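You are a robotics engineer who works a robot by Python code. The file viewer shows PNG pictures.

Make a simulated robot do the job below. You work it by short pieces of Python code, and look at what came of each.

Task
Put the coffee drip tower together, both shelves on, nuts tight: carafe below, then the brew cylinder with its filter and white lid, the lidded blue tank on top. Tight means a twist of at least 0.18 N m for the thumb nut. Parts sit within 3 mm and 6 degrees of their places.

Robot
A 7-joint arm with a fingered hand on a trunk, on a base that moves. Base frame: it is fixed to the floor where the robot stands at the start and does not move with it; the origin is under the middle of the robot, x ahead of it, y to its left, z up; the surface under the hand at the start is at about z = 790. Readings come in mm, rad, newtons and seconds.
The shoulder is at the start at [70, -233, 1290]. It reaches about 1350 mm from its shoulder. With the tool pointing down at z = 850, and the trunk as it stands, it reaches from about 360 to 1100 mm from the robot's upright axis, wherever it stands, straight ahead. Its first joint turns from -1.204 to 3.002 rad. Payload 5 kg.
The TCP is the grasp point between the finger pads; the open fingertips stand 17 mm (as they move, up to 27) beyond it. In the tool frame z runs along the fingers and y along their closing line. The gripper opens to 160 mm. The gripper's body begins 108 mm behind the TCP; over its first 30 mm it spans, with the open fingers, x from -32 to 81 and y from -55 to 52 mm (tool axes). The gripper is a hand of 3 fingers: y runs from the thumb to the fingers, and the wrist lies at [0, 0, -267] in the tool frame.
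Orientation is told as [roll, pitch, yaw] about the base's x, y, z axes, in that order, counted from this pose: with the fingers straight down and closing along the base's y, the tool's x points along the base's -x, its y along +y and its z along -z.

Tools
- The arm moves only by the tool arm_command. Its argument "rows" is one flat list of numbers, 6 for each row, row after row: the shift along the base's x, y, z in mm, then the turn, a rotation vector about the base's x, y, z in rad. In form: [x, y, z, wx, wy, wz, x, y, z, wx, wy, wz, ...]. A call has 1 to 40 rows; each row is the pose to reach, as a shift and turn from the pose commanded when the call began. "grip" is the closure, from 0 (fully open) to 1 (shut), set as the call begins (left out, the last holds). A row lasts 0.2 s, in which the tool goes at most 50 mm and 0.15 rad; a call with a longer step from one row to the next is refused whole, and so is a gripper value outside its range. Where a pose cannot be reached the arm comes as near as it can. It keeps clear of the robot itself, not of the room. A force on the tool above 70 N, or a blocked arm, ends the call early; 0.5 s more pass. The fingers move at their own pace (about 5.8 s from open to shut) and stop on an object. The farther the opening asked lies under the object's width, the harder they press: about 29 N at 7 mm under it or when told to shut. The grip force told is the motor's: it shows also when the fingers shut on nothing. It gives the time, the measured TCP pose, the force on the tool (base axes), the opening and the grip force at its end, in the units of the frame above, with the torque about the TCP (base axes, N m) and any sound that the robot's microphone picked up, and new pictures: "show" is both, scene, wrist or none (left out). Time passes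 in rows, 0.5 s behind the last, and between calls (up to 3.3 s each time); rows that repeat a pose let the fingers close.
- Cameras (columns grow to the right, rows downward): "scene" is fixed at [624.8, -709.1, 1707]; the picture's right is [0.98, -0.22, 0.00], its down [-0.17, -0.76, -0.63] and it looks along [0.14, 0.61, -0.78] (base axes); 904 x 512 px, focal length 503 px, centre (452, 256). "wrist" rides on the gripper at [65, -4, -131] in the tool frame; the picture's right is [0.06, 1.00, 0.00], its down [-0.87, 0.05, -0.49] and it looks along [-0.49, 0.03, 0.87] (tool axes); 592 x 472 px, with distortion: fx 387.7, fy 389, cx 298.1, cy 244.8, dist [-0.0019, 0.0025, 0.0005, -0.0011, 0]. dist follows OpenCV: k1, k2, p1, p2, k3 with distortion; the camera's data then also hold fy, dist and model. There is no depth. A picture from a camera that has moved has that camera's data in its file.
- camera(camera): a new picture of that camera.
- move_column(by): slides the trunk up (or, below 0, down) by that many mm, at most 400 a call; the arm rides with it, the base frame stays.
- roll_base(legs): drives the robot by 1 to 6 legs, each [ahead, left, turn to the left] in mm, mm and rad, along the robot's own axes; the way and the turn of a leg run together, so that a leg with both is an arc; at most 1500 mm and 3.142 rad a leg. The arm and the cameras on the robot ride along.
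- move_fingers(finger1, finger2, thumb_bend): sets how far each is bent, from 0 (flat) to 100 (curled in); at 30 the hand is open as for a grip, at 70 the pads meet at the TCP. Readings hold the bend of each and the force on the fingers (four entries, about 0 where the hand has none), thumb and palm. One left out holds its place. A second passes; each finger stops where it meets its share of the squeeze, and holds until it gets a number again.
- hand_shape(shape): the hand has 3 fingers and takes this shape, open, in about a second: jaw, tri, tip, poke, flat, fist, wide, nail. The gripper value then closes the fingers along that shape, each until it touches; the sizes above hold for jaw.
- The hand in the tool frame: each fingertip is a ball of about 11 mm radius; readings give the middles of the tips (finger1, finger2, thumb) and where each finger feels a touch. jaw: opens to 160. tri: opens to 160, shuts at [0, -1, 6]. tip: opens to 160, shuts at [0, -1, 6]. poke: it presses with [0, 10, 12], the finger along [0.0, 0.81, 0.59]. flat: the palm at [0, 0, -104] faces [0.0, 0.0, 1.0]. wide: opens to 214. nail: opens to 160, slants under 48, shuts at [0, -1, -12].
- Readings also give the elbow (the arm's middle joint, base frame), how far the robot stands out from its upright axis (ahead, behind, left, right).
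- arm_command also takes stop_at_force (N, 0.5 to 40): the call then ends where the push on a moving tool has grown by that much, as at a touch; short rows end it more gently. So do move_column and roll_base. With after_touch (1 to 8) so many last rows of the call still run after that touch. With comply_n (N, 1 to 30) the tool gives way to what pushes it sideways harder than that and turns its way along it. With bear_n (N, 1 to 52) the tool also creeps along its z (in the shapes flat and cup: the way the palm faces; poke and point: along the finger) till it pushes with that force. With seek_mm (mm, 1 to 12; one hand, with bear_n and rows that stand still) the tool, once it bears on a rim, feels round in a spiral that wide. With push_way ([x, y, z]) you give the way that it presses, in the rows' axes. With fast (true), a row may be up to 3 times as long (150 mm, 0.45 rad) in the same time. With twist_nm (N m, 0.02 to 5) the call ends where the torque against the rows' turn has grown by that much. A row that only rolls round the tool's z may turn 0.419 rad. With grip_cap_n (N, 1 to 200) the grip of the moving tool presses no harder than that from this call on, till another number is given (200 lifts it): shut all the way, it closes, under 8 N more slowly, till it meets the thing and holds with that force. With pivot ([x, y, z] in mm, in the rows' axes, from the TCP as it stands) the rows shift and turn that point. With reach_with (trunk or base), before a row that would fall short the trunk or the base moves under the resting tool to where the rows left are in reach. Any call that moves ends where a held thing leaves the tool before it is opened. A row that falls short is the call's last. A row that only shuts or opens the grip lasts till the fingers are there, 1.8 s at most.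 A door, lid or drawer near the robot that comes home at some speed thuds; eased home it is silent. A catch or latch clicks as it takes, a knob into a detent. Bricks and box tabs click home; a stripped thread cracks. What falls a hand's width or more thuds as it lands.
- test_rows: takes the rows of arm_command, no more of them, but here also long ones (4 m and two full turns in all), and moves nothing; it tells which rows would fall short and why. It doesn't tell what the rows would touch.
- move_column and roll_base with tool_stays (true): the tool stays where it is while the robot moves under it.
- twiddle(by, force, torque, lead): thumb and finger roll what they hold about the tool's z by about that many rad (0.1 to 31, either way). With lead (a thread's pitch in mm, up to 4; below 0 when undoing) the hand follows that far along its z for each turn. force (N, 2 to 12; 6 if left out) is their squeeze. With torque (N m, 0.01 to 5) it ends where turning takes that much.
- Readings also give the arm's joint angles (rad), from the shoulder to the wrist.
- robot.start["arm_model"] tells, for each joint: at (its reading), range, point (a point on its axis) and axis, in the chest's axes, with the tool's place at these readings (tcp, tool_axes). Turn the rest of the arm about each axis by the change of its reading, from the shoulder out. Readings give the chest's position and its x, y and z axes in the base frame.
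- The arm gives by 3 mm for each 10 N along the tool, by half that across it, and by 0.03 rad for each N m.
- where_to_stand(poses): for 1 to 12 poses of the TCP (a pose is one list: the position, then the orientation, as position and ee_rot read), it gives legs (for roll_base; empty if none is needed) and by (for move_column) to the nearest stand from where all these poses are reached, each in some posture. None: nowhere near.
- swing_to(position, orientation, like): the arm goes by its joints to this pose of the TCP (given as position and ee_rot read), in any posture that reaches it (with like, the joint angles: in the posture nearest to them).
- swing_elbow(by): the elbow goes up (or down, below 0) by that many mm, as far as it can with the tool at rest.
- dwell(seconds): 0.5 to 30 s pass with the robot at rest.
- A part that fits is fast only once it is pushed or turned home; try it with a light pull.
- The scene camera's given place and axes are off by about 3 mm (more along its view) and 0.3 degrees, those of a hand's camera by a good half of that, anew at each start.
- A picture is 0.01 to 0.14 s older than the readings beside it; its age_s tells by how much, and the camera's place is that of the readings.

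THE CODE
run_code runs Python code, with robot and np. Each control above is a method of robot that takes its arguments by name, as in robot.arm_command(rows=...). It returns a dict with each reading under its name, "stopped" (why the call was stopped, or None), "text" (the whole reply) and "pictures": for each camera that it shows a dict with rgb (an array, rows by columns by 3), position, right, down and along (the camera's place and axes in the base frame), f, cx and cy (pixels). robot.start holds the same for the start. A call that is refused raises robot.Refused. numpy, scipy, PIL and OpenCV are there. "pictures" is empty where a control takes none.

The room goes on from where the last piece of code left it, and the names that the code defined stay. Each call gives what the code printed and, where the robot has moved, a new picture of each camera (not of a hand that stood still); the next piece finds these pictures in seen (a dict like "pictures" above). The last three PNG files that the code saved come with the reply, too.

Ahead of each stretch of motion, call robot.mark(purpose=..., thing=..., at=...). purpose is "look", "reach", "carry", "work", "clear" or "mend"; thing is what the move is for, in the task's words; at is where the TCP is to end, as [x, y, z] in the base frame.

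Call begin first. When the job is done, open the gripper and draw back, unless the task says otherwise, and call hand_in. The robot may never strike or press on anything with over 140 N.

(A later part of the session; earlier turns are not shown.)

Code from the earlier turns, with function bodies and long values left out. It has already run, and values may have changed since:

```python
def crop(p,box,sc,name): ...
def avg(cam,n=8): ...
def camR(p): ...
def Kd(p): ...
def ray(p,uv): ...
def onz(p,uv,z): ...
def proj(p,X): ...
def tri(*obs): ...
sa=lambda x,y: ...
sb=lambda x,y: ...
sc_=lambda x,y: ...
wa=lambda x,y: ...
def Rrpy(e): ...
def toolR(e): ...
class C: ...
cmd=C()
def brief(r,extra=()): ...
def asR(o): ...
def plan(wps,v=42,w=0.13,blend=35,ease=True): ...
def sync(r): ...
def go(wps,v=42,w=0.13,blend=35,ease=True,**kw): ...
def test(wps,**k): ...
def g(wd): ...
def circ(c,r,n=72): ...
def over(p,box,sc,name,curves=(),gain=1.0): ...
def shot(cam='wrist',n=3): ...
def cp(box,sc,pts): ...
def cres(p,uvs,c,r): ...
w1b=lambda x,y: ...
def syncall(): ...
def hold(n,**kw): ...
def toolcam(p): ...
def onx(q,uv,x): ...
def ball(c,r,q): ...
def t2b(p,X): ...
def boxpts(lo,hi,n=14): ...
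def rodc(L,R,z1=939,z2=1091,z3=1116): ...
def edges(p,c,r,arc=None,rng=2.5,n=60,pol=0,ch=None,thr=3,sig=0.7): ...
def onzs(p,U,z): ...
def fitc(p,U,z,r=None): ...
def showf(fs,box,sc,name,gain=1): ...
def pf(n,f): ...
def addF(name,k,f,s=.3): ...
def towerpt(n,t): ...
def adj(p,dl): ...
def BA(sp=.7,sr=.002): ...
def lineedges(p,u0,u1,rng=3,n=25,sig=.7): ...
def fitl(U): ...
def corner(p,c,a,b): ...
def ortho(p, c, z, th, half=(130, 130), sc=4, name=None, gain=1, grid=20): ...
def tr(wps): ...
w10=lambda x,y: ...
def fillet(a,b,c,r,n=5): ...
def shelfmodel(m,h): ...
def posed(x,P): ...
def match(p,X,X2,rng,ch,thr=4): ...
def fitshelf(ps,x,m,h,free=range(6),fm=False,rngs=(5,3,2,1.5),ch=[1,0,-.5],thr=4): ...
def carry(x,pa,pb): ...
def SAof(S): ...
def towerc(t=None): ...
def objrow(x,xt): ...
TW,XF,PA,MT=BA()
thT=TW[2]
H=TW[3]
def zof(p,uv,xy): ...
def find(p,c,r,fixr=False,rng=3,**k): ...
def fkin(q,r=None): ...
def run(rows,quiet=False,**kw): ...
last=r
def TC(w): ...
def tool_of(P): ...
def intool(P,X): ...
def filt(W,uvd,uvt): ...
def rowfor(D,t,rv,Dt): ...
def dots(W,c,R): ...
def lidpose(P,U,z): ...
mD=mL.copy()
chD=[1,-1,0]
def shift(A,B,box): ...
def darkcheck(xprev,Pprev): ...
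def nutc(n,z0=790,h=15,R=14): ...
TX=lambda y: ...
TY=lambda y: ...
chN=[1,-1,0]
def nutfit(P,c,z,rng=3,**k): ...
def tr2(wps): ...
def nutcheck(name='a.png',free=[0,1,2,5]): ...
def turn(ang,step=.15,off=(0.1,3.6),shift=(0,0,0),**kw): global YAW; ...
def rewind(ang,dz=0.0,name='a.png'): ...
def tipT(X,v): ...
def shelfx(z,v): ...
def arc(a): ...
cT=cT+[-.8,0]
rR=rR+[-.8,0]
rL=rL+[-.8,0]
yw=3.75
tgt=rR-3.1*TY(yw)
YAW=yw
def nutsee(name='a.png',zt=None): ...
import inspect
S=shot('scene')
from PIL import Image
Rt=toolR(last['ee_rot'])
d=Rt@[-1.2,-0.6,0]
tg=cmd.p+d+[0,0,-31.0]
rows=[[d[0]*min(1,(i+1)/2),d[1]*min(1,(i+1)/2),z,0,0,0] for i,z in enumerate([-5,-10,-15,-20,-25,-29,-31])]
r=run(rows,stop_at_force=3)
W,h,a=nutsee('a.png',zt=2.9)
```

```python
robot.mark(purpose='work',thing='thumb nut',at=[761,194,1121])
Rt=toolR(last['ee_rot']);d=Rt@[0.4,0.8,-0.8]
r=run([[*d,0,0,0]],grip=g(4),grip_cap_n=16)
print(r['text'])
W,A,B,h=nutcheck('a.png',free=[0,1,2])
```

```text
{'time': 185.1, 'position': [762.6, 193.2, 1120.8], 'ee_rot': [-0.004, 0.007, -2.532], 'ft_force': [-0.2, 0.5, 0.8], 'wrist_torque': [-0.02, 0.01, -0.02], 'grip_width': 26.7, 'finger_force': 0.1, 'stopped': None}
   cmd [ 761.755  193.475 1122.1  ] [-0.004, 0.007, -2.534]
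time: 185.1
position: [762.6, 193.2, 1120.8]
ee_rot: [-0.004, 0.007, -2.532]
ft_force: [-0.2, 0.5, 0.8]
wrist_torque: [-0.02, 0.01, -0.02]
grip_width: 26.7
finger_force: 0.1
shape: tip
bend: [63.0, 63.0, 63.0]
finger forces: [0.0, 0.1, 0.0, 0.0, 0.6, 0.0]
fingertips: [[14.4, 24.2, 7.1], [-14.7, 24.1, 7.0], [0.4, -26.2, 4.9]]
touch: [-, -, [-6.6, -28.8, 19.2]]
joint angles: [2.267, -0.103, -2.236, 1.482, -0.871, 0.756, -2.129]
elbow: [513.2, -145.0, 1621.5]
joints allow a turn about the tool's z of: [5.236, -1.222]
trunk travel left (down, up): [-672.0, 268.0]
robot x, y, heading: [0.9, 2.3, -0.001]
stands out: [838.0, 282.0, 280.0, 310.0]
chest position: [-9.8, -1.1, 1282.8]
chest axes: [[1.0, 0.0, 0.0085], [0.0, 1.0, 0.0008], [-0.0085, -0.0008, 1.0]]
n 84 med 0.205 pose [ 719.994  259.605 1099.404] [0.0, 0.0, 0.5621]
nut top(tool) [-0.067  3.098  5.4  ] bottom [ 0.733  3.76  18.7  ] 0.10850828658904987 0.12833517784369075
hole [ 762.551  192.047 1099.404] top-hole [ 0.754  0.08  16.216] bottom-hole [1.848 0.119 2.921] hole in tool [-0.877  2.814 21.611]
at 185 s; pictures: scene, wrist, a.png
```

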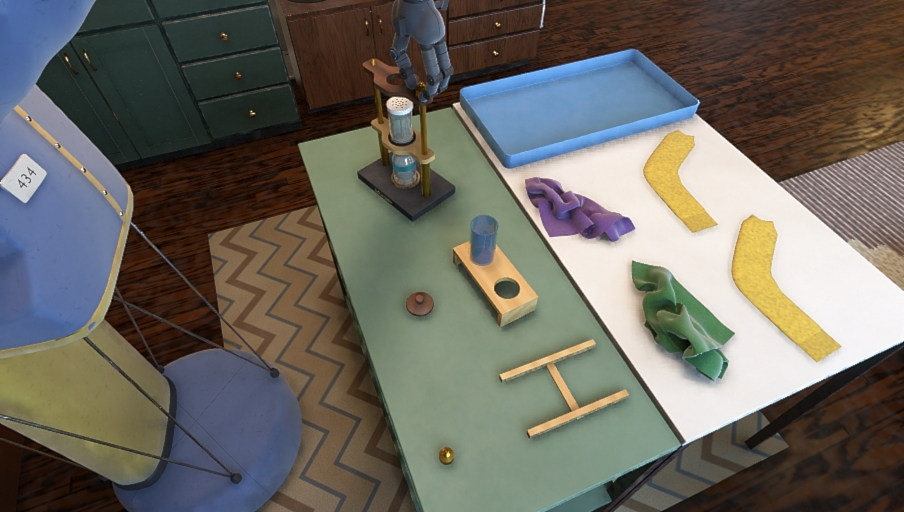

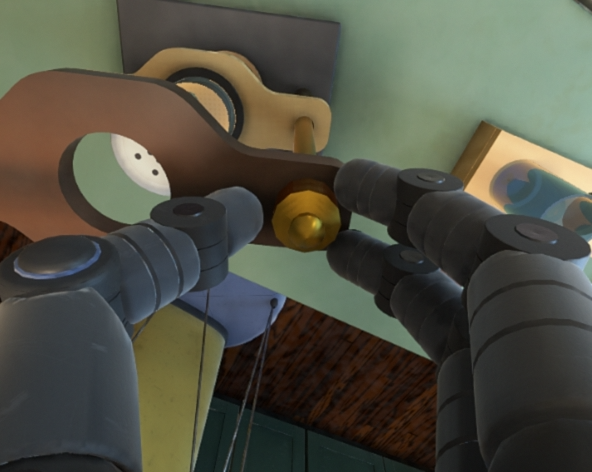

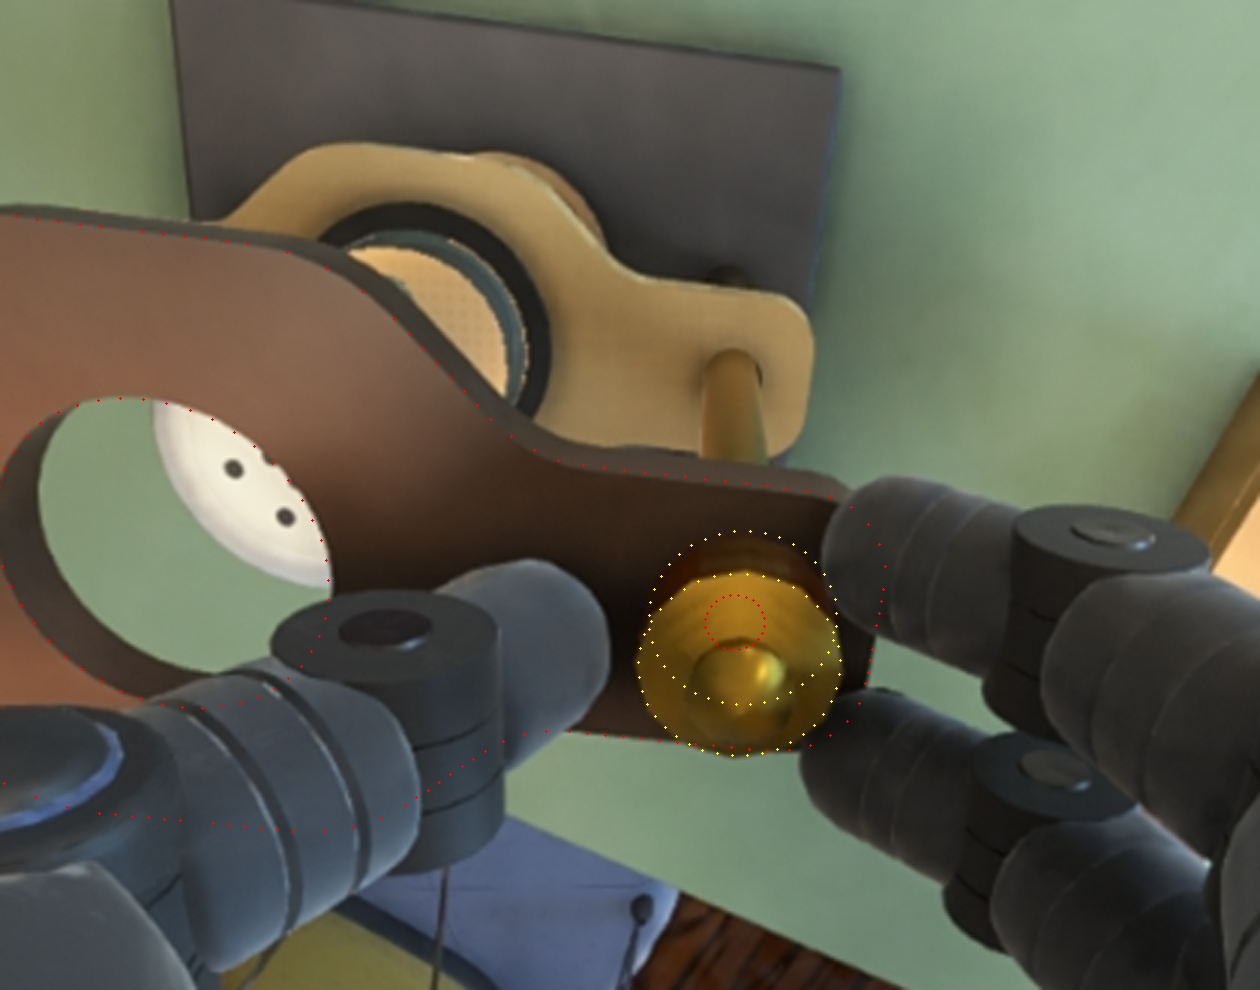

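```python
r=robot.dwell(seconds=0.5);print(r['text'])
last.update({k:v for k,v in r.items() if k!='pictures'})
W,A,B,h=nutcheck('a.png',free=[0,1,2])
S=shot('scene')
Image.fromarray(S['rgb'].astype('uint8')).crop((350,30,470,130)).resize((1080,900),Image.BICUBIC).save('s.png')
```

```text
time: 185.7
position: [762.6, 193.0, 1121.1]
ee_rot: [-0.003, 0.007, -2.532]
ft_force: [0.5, -1.3, 0.7]
mean force: [0.12, -0.42, 1.47]
wrist_torque: [-0.06, -0.03, 0.01]
grip_width: 16.5
finger_force: 15.6
shape: tip
bend: [66.0, 65.0, 66.0]
finger forces: [1.5, 3.1, 0.0, 0.0, 2.3, 0.1]
fingertips: [[15.1, 19.0, 6.4], [-15.2, 20.6, 7.3], [-0.7, -20.2, 5.4]]
touch: [[9.2, 12.5, 5.7], [-8.7, 17.8, 17.3], [1.7, -8.9, 5.5]]
joint angles: [2.267, -0.103, -2.236, 1.482, -0.873, 0.756, -2.129]
elbow: [513.2, -145.0, 1621.5]
trunk travel left (down, up): [-672.0, 268.0]
robot x, y, heading: [0.9, 2.3, -0.001]
stands out: [838.0, 282.0, 280.0, 310.0]
chest position: [-9.9, -1.1, 1282.8]
chest axes: [[1.0, 0.0, 0.0086], [0.0, 1.0, 0.0008], [-0.0086, -0.0008, 1.0]]
n 90 med 0.199 pose [ 720.243  259.875 1099.21 ] [0.0, 0.0, 0.5621]
nut top(tool) [0.235 3.307 5.4  ] bottom [ 1.046  4.105 18.7  ] 0.10992032625926207 0.10280313336129598
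hole [ 762.8    192.317 1099.21 ] top-hole [ 0.984 -0.431 16.715] bottom-hole [ 2.177 -0.512  3.42 ] hole in tool [-0.478  2.453 22.112]
at 186 s; pictures: scene, wrist, a.png, s.png
```

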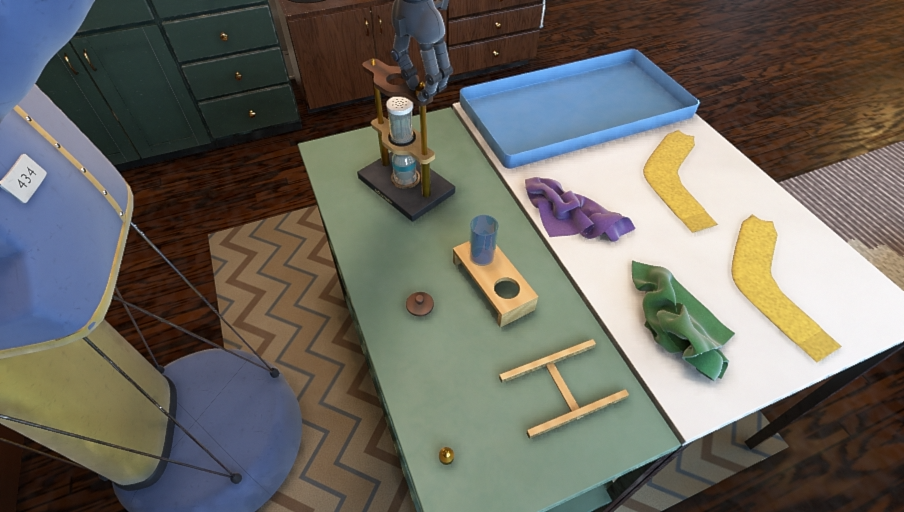

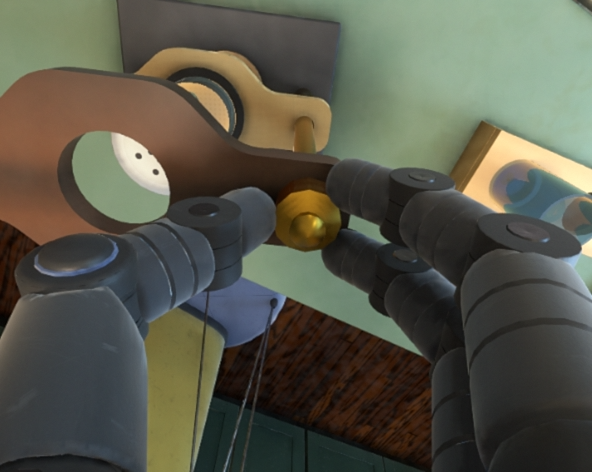

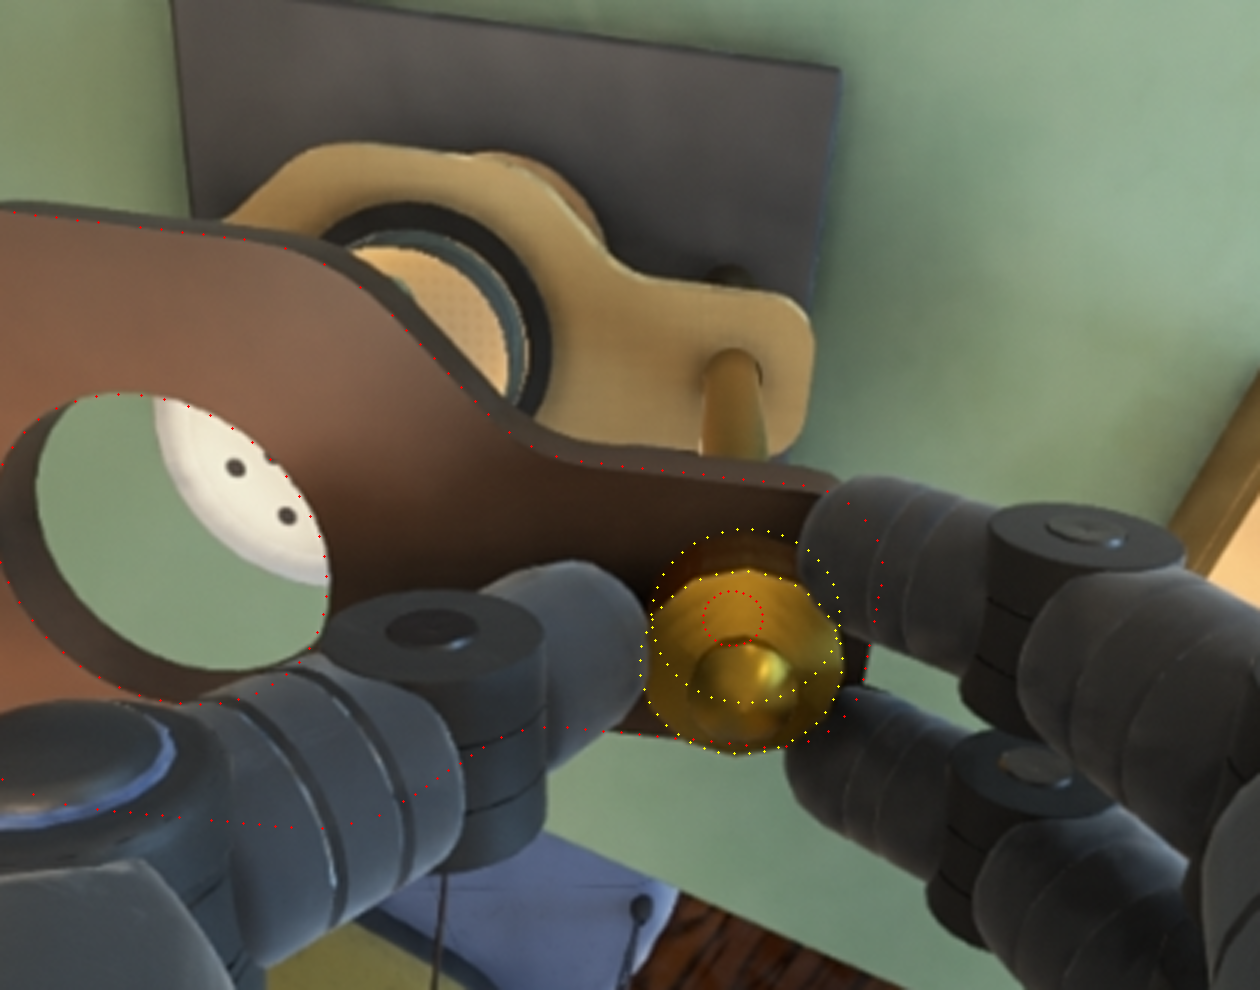

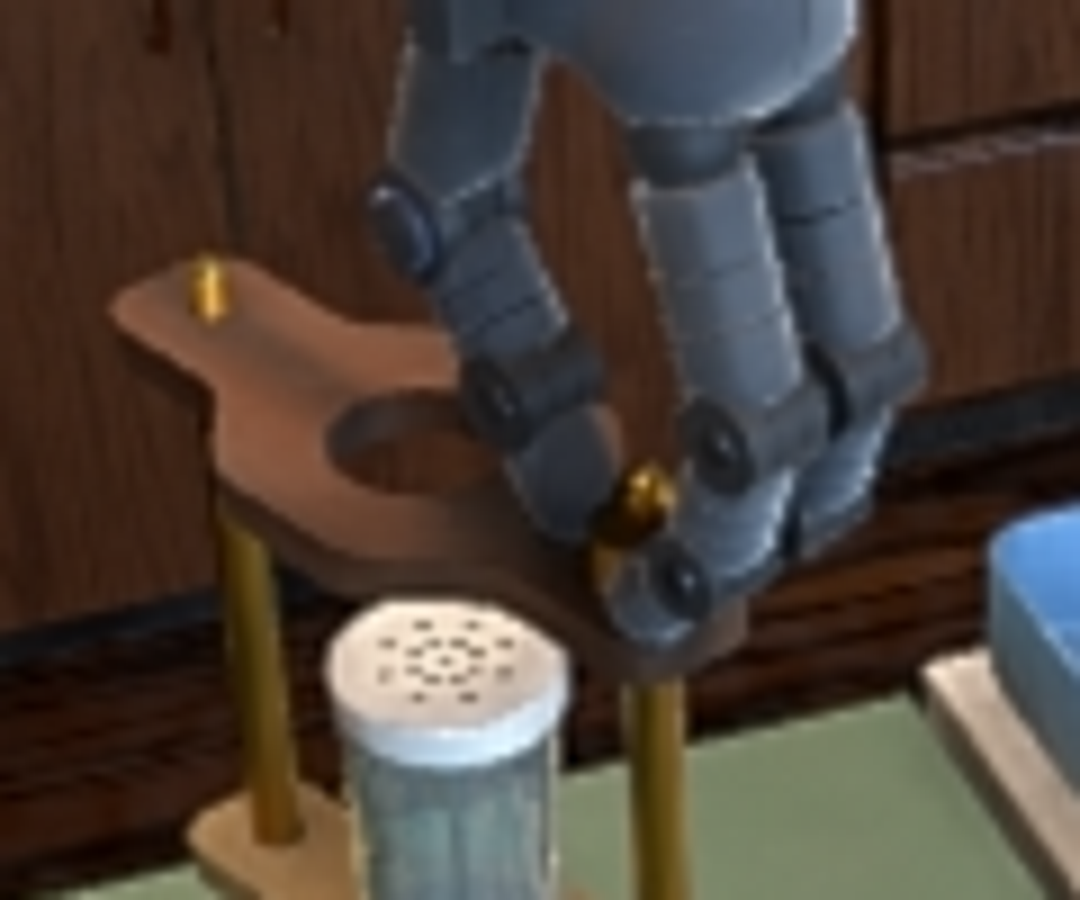

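```python
robot.mark(purpose='mend',thing='thumb nut',at=[762,193,1124])
r=run([[0,0,1.2,0,0,0],[0,0,2.4,0,0,0]],grip=g(23))
print(r['fingertips'],r.get('touch'),r['finger forces'])
W,h,a=nutsee('a.png',zt=2.9)
```

```text
{'time': 186.6, 'position': [761.9, 194.5, 1124.1], 'ee_rot': [-0.004, 0.007, -2.532], 'ft_force': [0.0, -0.3, 0.7], 'wrist_torque': [0.04, 0.0, 0.02], 'grip_width': 22.5, 'finger_force': 0.1, 'stopped': None}
   cmd [ 761.755  193.475 1124.5  ] [-0.004, 0.007, -2.534]
[[14.4, 21.8, 5.8], [-15.2, 22.3, 7.0], [-0.5, -23.2, 5.4]] None [0.1, 0.0, 0.0, 0.0, 0.0, 0.0]
n 88 med 0.212 pose [ 720.304  262.481 1099.229] [0.0, 0.0, 0.5621]
hole in tool [ 0.379  1.949 24.177] nut top [0.204 3.073 7.977] 13.27 gap by axis 3.3 gap by size 4.1
at 187 s; pictures: scene, wrist, a.png
```

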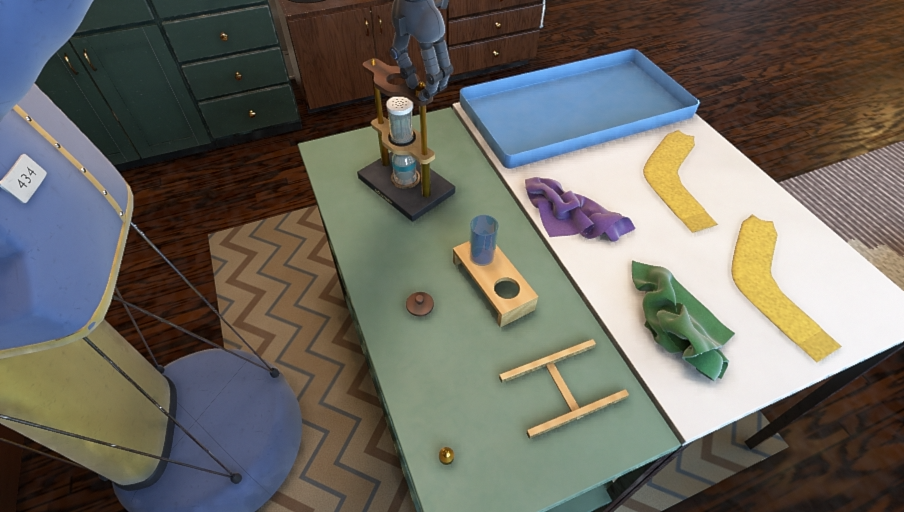

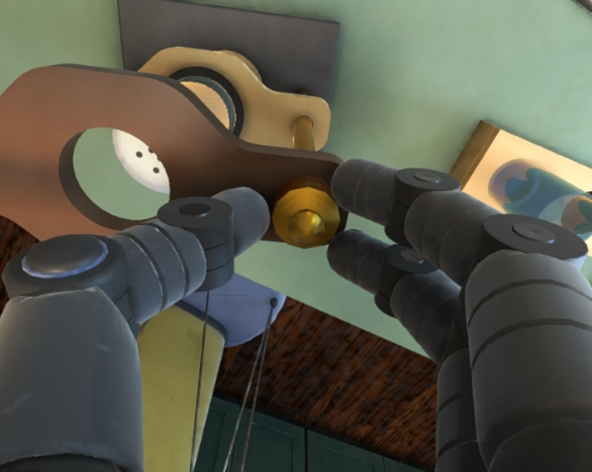

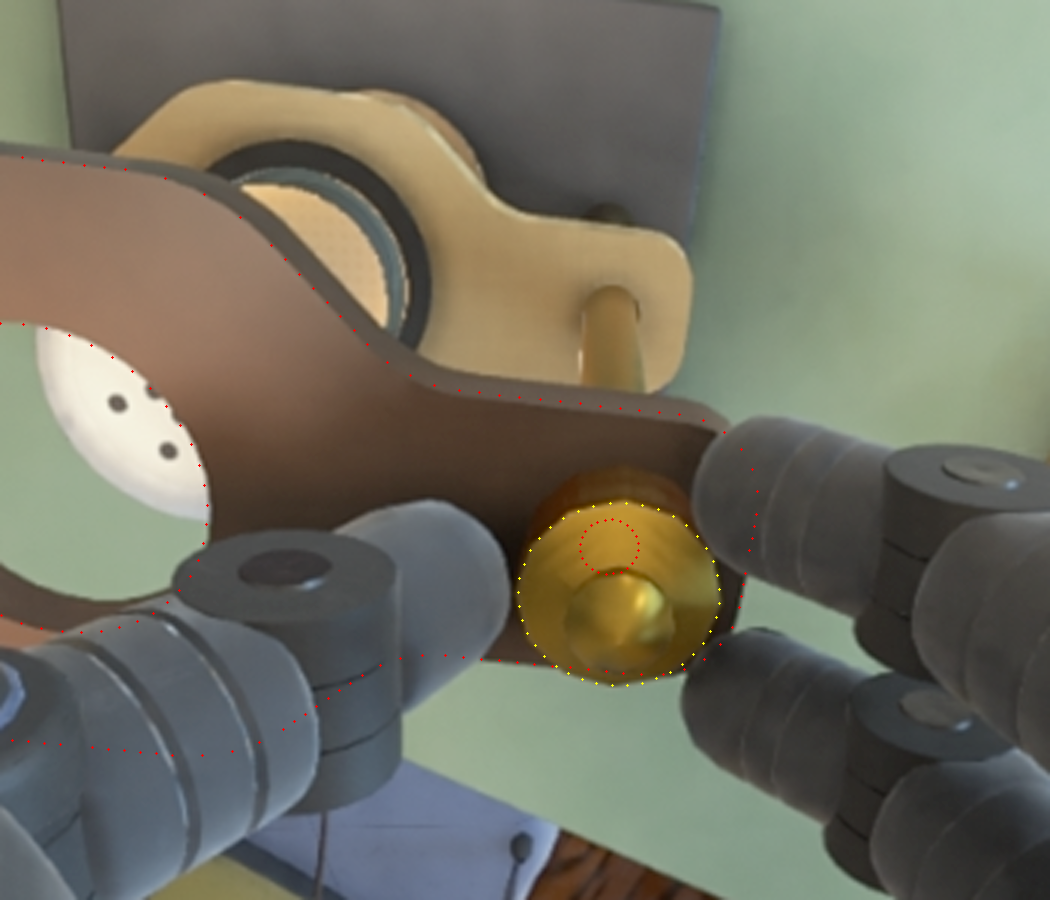

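```python
robot.mark(purpose='work',thing='thumb nut',at=[762,194,1124])
r=hold(1,grip=g(4),grip_cap_n=20)
print(r['fingertips'],r.get('touch'),r['finger forces'])
W,A,B,h=nutcheck('a.png',free=[0,1,2,5])
S_pre=shot('scene')
```

```text
{'time': 187.6, 'position': [761.6, 193.9, 1123.0], 'ee_rot': [-0.004, 0.007, -2.532], 'ft_force': [-0.1, 0.5, -0.1], 'wrist_torque': [0.01, 0.01, 0.03], 'grip_width': 16.5, 'finger_force': 19.7, 'stopped': None}
   cmd [ 761.755  193.475 1124.5  ] [-0.004, 0.007, -2.534]
  !! mean force: [-0.07, -0.41, -0.02]
[[15.6, 18.2, 6.0], [-15.2, 19.1, 5.3], [0.1, -19.0, 3.6]] [[10.1, 11.8, 6.2], [-10.1, 12.0, 5.3], [1.4, -9.9, 4.0]] [8.4, 8.0, 0.0, 0.0, 16.4, 0.0]
n 87 med 0.194 pose [ 720.988  260.168 1099.068] [0.0, 0.0, 0.5505]
nut top(tool) [0.996 2.865 5.4  ] bottom [ 1.437  3.583 18.7  ] 0.13746022488752452 0.10474275307073277
hole [ 762.754  192.118 1099.068] top-hole [ 1.669  0.062 17.903] bottom-hole [ 2.491 -0.216  4.605] hole in tool [-0.508  1.989 23.297]
at 188 s; pictures: scene, wrist, a.png
```

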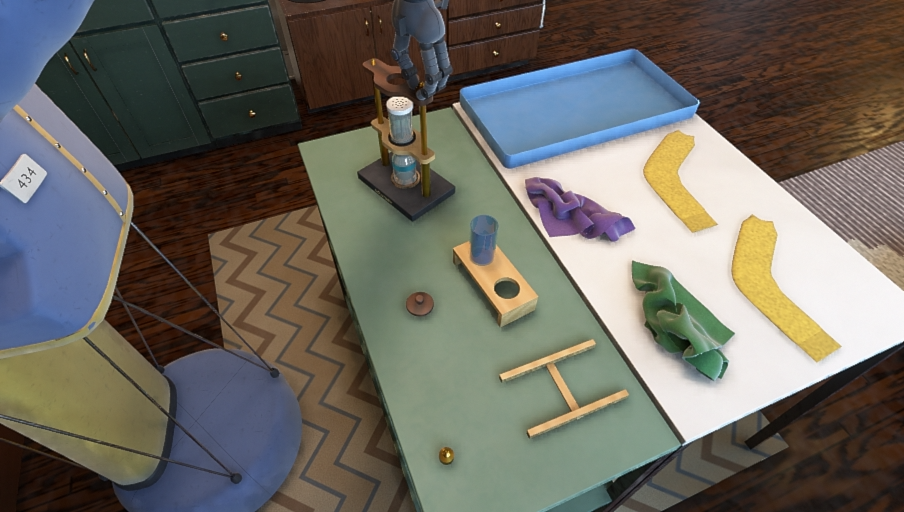

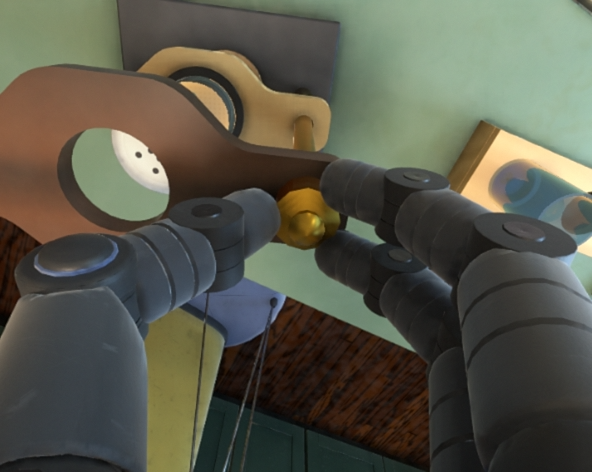

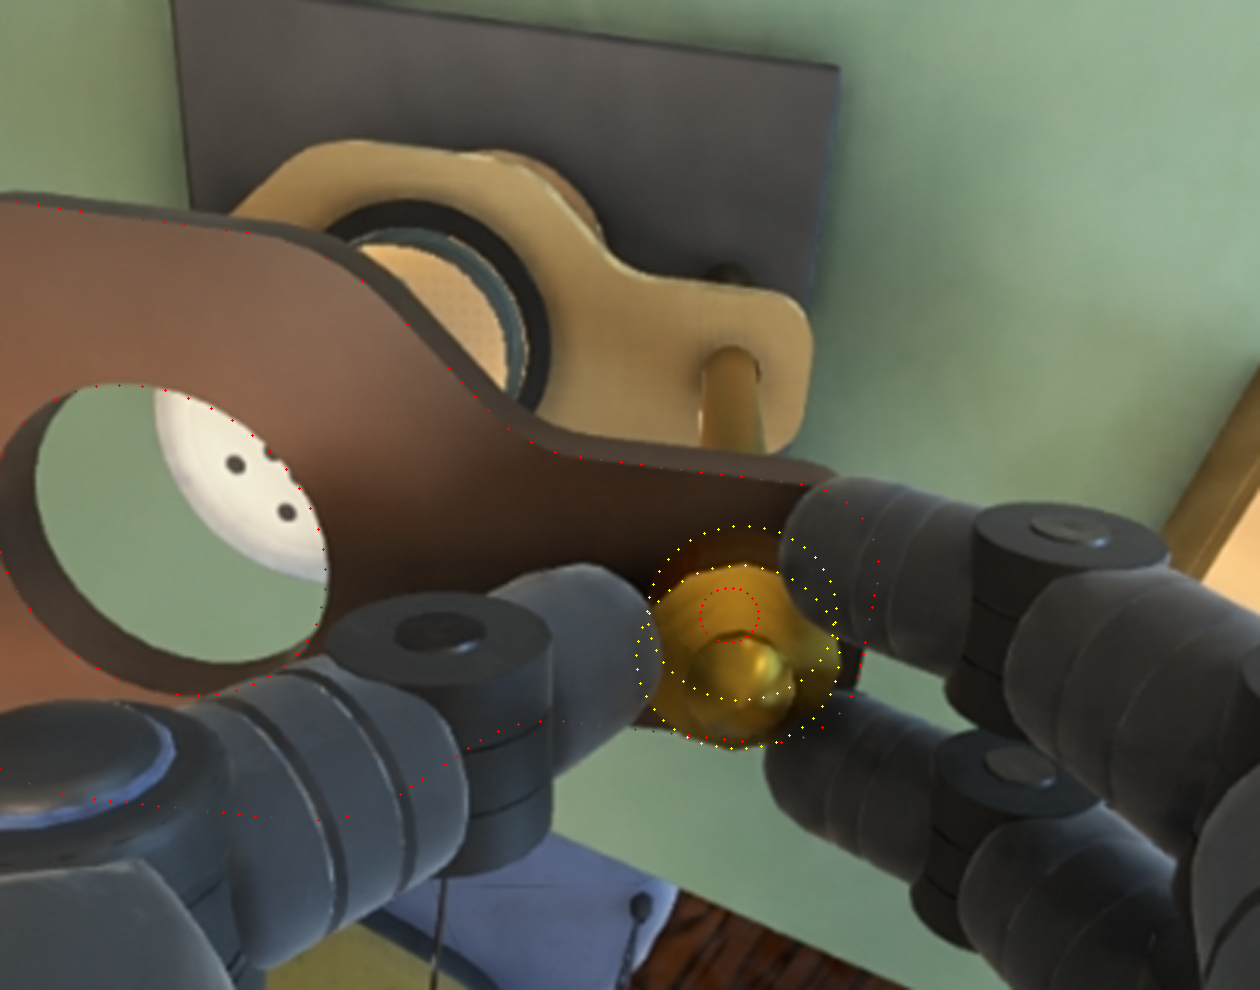

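```python
r=turn(-4.8,step=.12,off=(0.1,3.0),bear_n=2,twist_nm=0.22)
print(r['text'])
S=shot('scene')
print(shift(S_pre,S,(355,150,460,222)))
```

```text
{'time': 196.1, 'position': [760.9, 189.6, 1120.9], 'ee_rot': [-0.002, 0.003, -1.059], 'ft_force': [-1.0, 2.1, 2.7], 'wrist_torque': [0.01, -0.03, 0.04], 'grip_width': 16.9, 'finger_force': 20.2, 'stopped': None}
   cmd [ 760.9  189.6 1120.9] [-0.002, 0.003, -1.059]
turned -4.81 yaw -1.06 dz -2.1 nut axis [ 763.5  191.2 1120.9] [1.958, 0.007, -1.756, 1.37, -1.477, 0.426, 2.403]
[[15.6, 18.2, 6.0], [-15.2, 19.1, 5.3], [0.1, -19.0, 3.6]] [[9.7, 12.5, 6.3], [-9.9, 12.2, 6.4], [1.3, -9.6, 4.2]] [11.3, 8.9, 0.0, 0.0, 18.2, 0.0]
time: 196.1
position: [760.9, 189.6, 1120.9]
ee_rot: [-0.002, 0.003, -1.059]
ft_force: [-1.0, 2.1, 2.7]
wrist_torque: [0.01, -0.03, 0.04]
grip_width: 16.9
finger_force: 20.2
shape: tip
bend: [67.0, 66.0, 66.0]
finger forces: [11.3, 8.9, 0.0, 0.0, 18.2, 0.0]
fingertips: [[15.6, 18.2, 6.0], [-15.2, 19.1, 5.3], [0.1, -19.0, 3.6]]
touch: [[9.7, 12.5, 6.3], [-9.9, 12.2, 6.4], [1.3, -9.6, 4.2]]
joint angles: [1.958, 0.007, -1.756, 1.37, -1.477, 0.426, 2.403]
elbow: [592.0, -202.4, 1489.7]
joints allow a turn about the tool's z of: [0.524, -5.934]
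trunk travel left (down, up): [-672.0, 268.0]
robot x, y, heading: [0.9, 2.3, -0.001]
stands out: [835.0, 282.0, 280.0, 307.0]
chest position: [-9.5, -1.5, 1282.9]
chest axes: [[1.0, 0.0001, 0.0083], [-0.0001, 1.0, 0.0011], [-0.0083, -0.0011, 1.0]]
(array([ 0.07, -0.05], dtype=float32), 0.995)
at 196 s; pictures: scene, wrist
```

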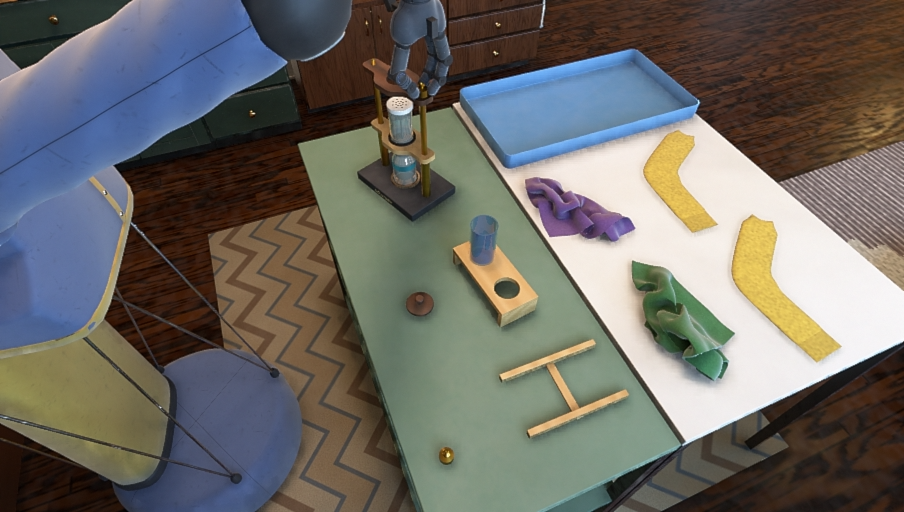

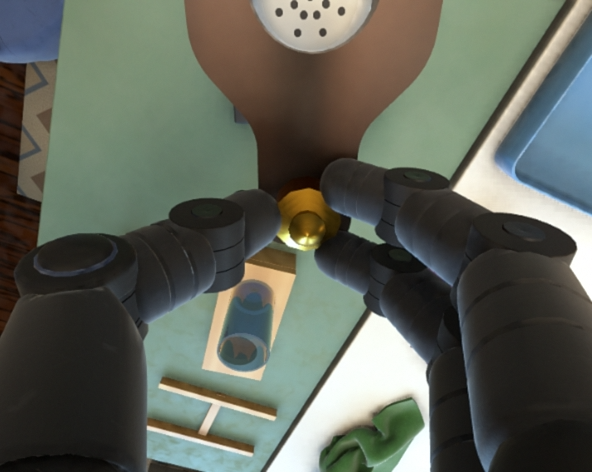

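```python
W,A,B,h=nutcheck('a.png',free=[0,1,2,5])
Image.fromarray(S['rgb'].astype('uint8')).crop((350,30,470,130)).resize((1080,900),Image.BICUBIC).save('s.png')
```

```text
n 68 med 0.198 pose [ 720.979  260.891 1100.195] [0.0, 0.0, 0.5465]
nut top(tool) [0.914 3.295 5.4  ] bottom [ 1.322  3.692 18.7  ] 0.11895061874506929 0.21464665145671447
hole [ 762.472  192.674 1100.195] top-hole [ 0.597 -0.055 16.343] bottom-hole [0.728 0.509 3.043] hole in tool [ 1.232  2.809 21.743]
at 196 s; pictures: a.png, s.png
```

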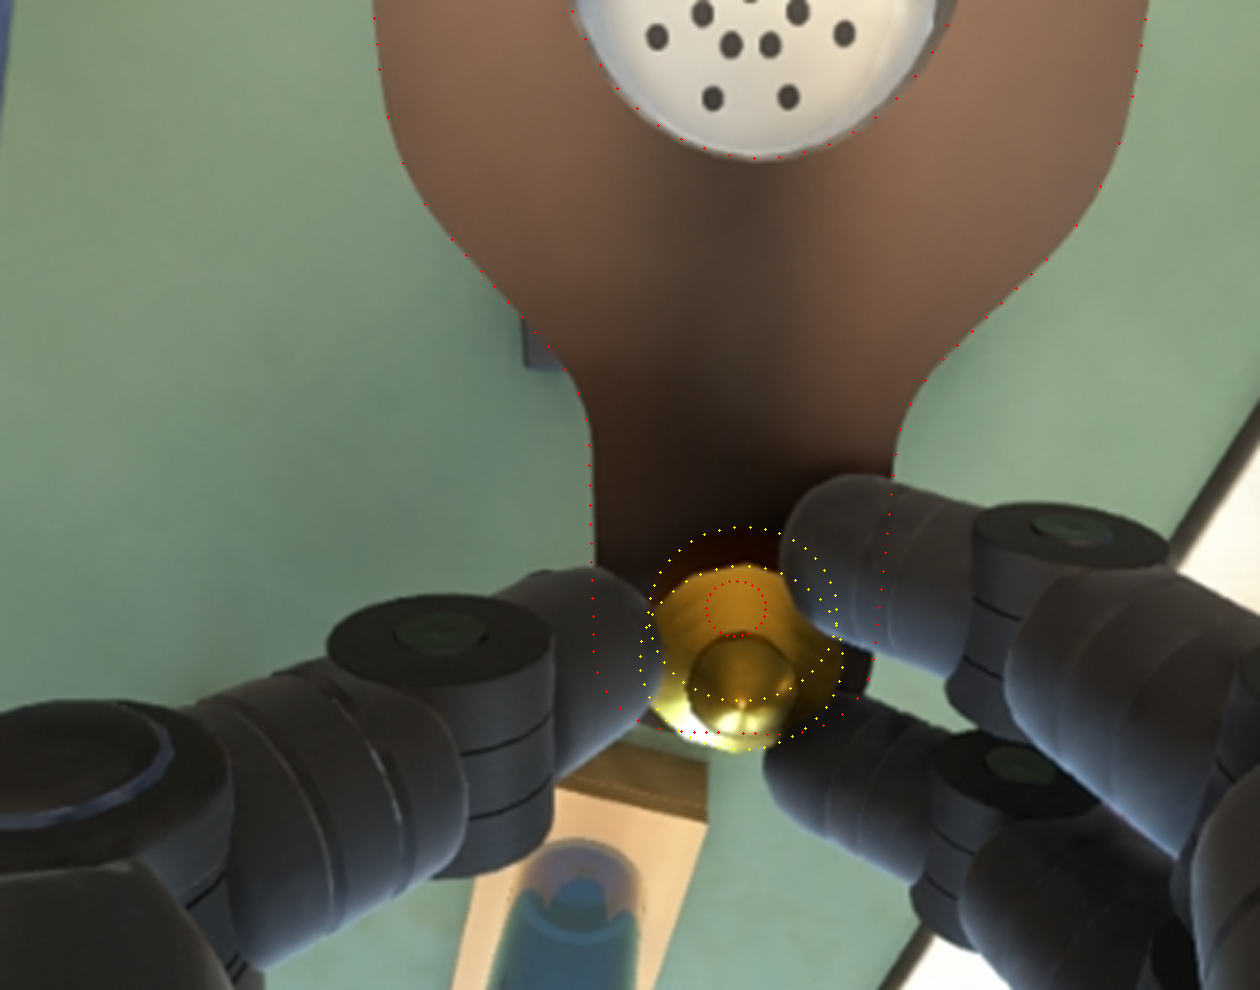

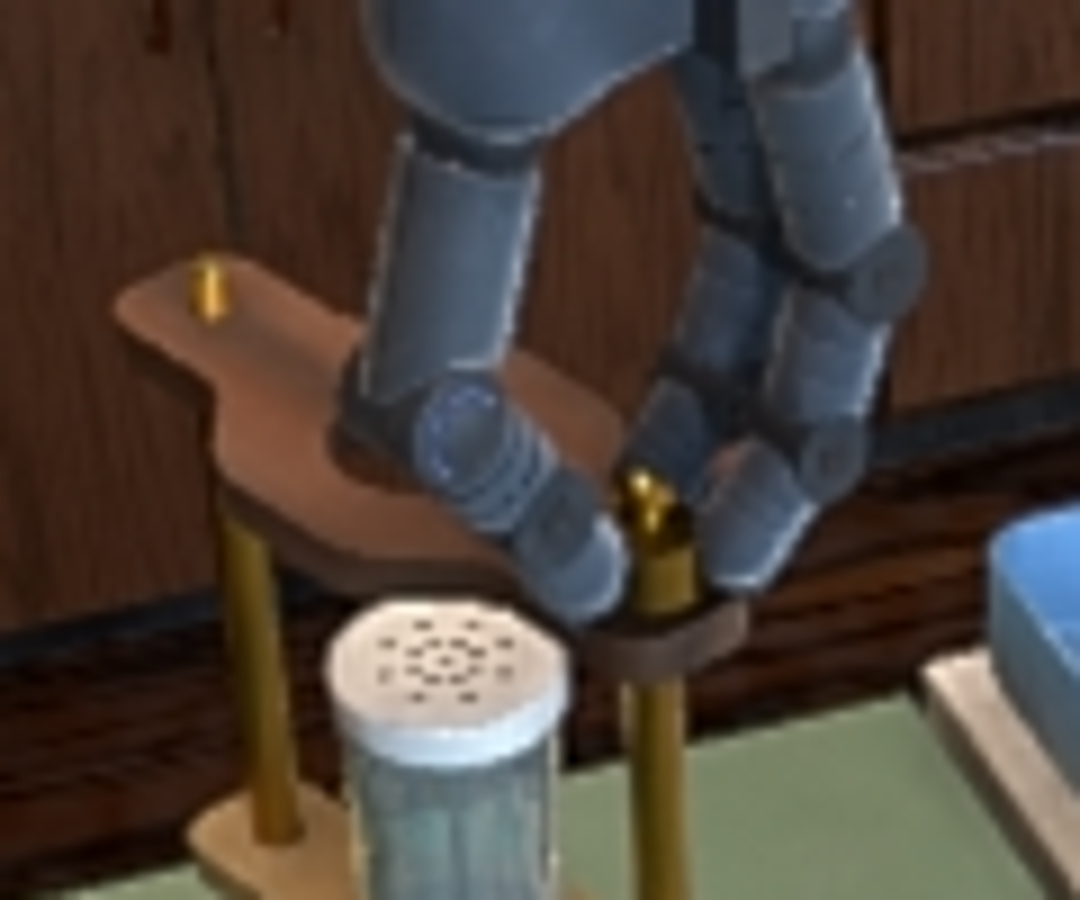

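```python
def windback(yaw_to=3.75,up=28,end=7):
    global YAW
    syncall();y0=last['ee_rot'][2];j0=last['joint angles'][6];ang=yaw_to-YAW
    pv=toolR(last['ee_rot'])@[0,3.0,0]
    zs=[0.5,2,6,13,21,up];as_=[0,0,0,0.03,0.12,0.26]
    ze=[up-5,up-11,end+4,end];ae=[ang-0.17,ang-0.05,ang,ang]
    a0,a1=0.26,ang-0.31;n=int(np.ceil((a1-a0)/0.33))
    mid=[a0+(a1-a0)*(i+1)/n for i in range(n)]
    rows=[[0,0,z,0,0,a] for z,a in zip(zs+[up]*n+ze,as_+mid+ae)]
    r=run(rows,grip=g(41),pivot=[float(v) for v in pv],stop_at_force=None) if False else run(rows,grip=g(41),pivot=[float(v) for v in pv])
    dj=-(r['joint angles'][6]-j0);dy=r['ee_rot'][2]-y0;dy+=2*np.pi*np.round((dj-dy)/(2*np.pi));YAW+=dy
    print('YAW',YAW,r['joint angles'],r.get('touch'));syncall()
    return r
robot.mark(purpose='work',thing='thumb nut',at=[762,194,1128])
r=windback()
W,h,a=nutsee('a.png',zt=1.2)
S=shot('scene');print(shift(S_pre,S,(355,150,460,222)))
```

```text
{'time': 201.9, 'position': [761.9, 193.4, 1126.4], 'ee_rot': [-0.004, 0.004, -2.528], 'ft_force': [-0.1, 0.0, 0.9], 'wrist_torque': [-0.02, -0.04, -0.01], 'grip_width': 41.8, 'finger_force': 0.1, 'stopped': None}
   cmd [ 760.9  189.6 1127.9] [-0.002, 0.003, -2.532]
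YAW 3.7539999999999996 [2.377, -0.18, -2.414, 1.511, -0.567, 0.846, -1.967] None
n 104 med 0.309 pose [ 720.966  259.83  1097.853] [0.0, 0.0, 0.5621]
hole in tool [ 0.169  2.159 28.194] nut top [-0.404  3.145 13.694] 13.29 gap by axis 2.4 gap by size 2.7
(array([0.04, 0.  ], dtype=float32), 0.999)
at 202 s; pictures: scene, wrist, a.png
```

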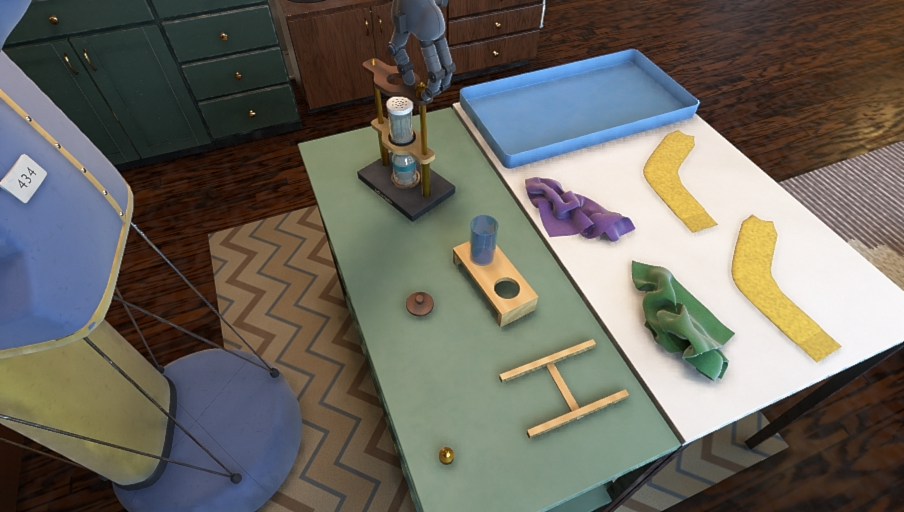

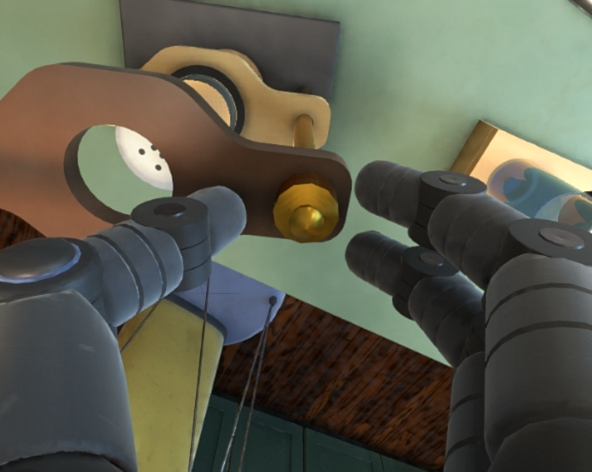

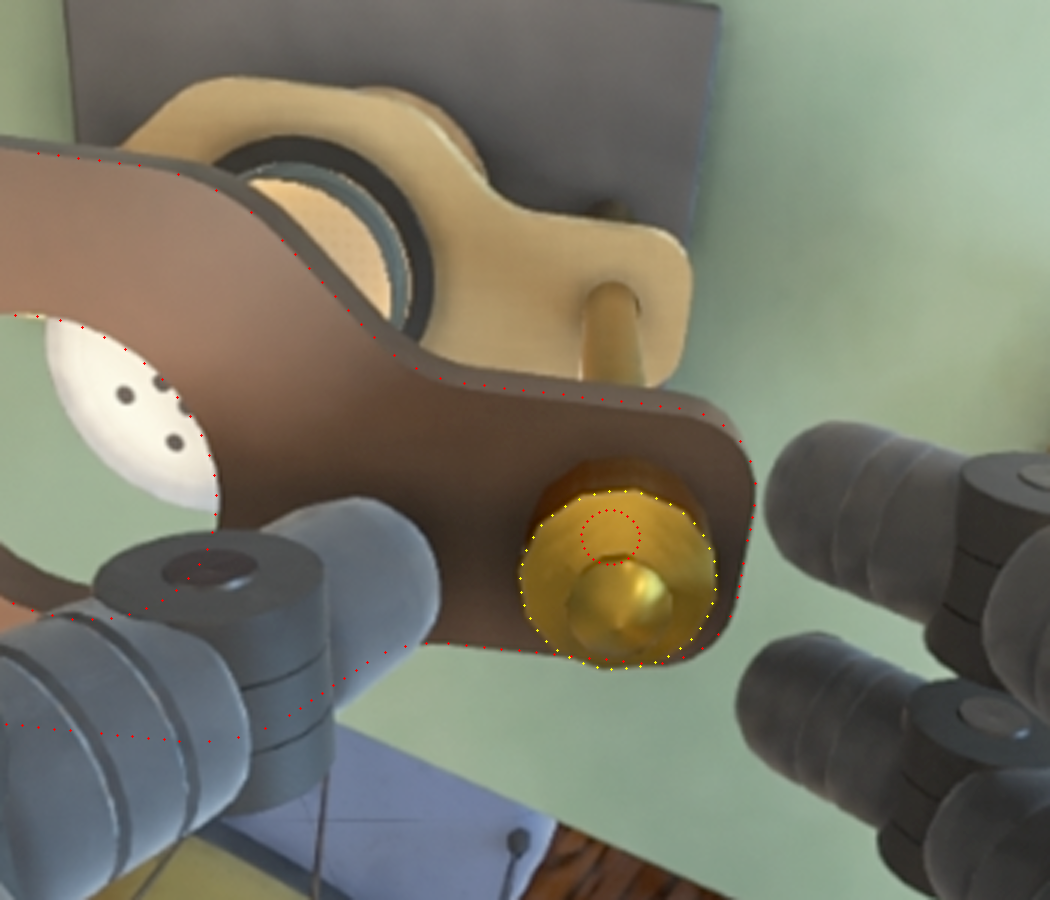

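```python
exec(inspect.getsource(nutsee).replace('free=[0,1,2],','free=[0,1,2,5],'))
W,h,a=nutsee('a.png',zt=1.5)
dz=h[2]-23.4
r=run([[0,0,-dz/2,0,0,0]]+[[0,0,-dz,0,0,0]]*5,grip=g(4),grip_cap_n=20)
print(r['fingertips'],r.get('touch'),r['finger forces'])
W,A,B,h=nutcheck('a.png',free=[0,1,2,5])
```

```text
n 108 med 0.252 pose [ 720.979  259.864 1097.691] [0.0, 0.0, 0.5551]
hole in tool [-0.362  2.108 28.355] nut top [-0.364  3.183 13.555] 13.3 gap by axis 1.5 gap by size 3.2
{'time': 203.5, 'position': [763.0, 192.7, 1122.1], 'ee_rot': [-0.004, 0.003, -2.528], 'ft_force': [-0.8, 0.3, 0.5], 'wrist_torque': [-0.02, 0.0, 0.01], 'grip_width': 16.0, 'finger_force': 14.0, 'stopped': None}
   cmd [ 761.9    193.4   1121.445] [-0.004, 0.004, -2.528]
  !! mean force: [-0.07, -0.11, -0.04]
[[14.9, 18.2, 6.5], [-14.9, 18.3, 6.3], [0.5, -22.0, 4.9]] [[8.2, 12.9, 5.8], [-9.7, 13.2, 5.7], [0.0, -11.0, 5.1]] [3.6, 5.5, 0.0, 0.1, 9.7, 0.0]
n 88 med 0.19 pose [ 720.383  260.726 1098.17 ] [0.0, 0.0, 0.5559]
nut top(tool) [0.795 1.997 5.4  ] bottom [ 0.951  2.226 18.7  ] 0.15801144296063008 0.10731618770504614
hole [ 762.516  192.903 1098.17 ] top-hole [ 1.748 -0.117 17.498] bottom-hole [ 2.038 -0.131  4.198] hole in tool [-0.662  0.961 22.894]
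at 203 s; pictures: scene, wrist, a.png
```

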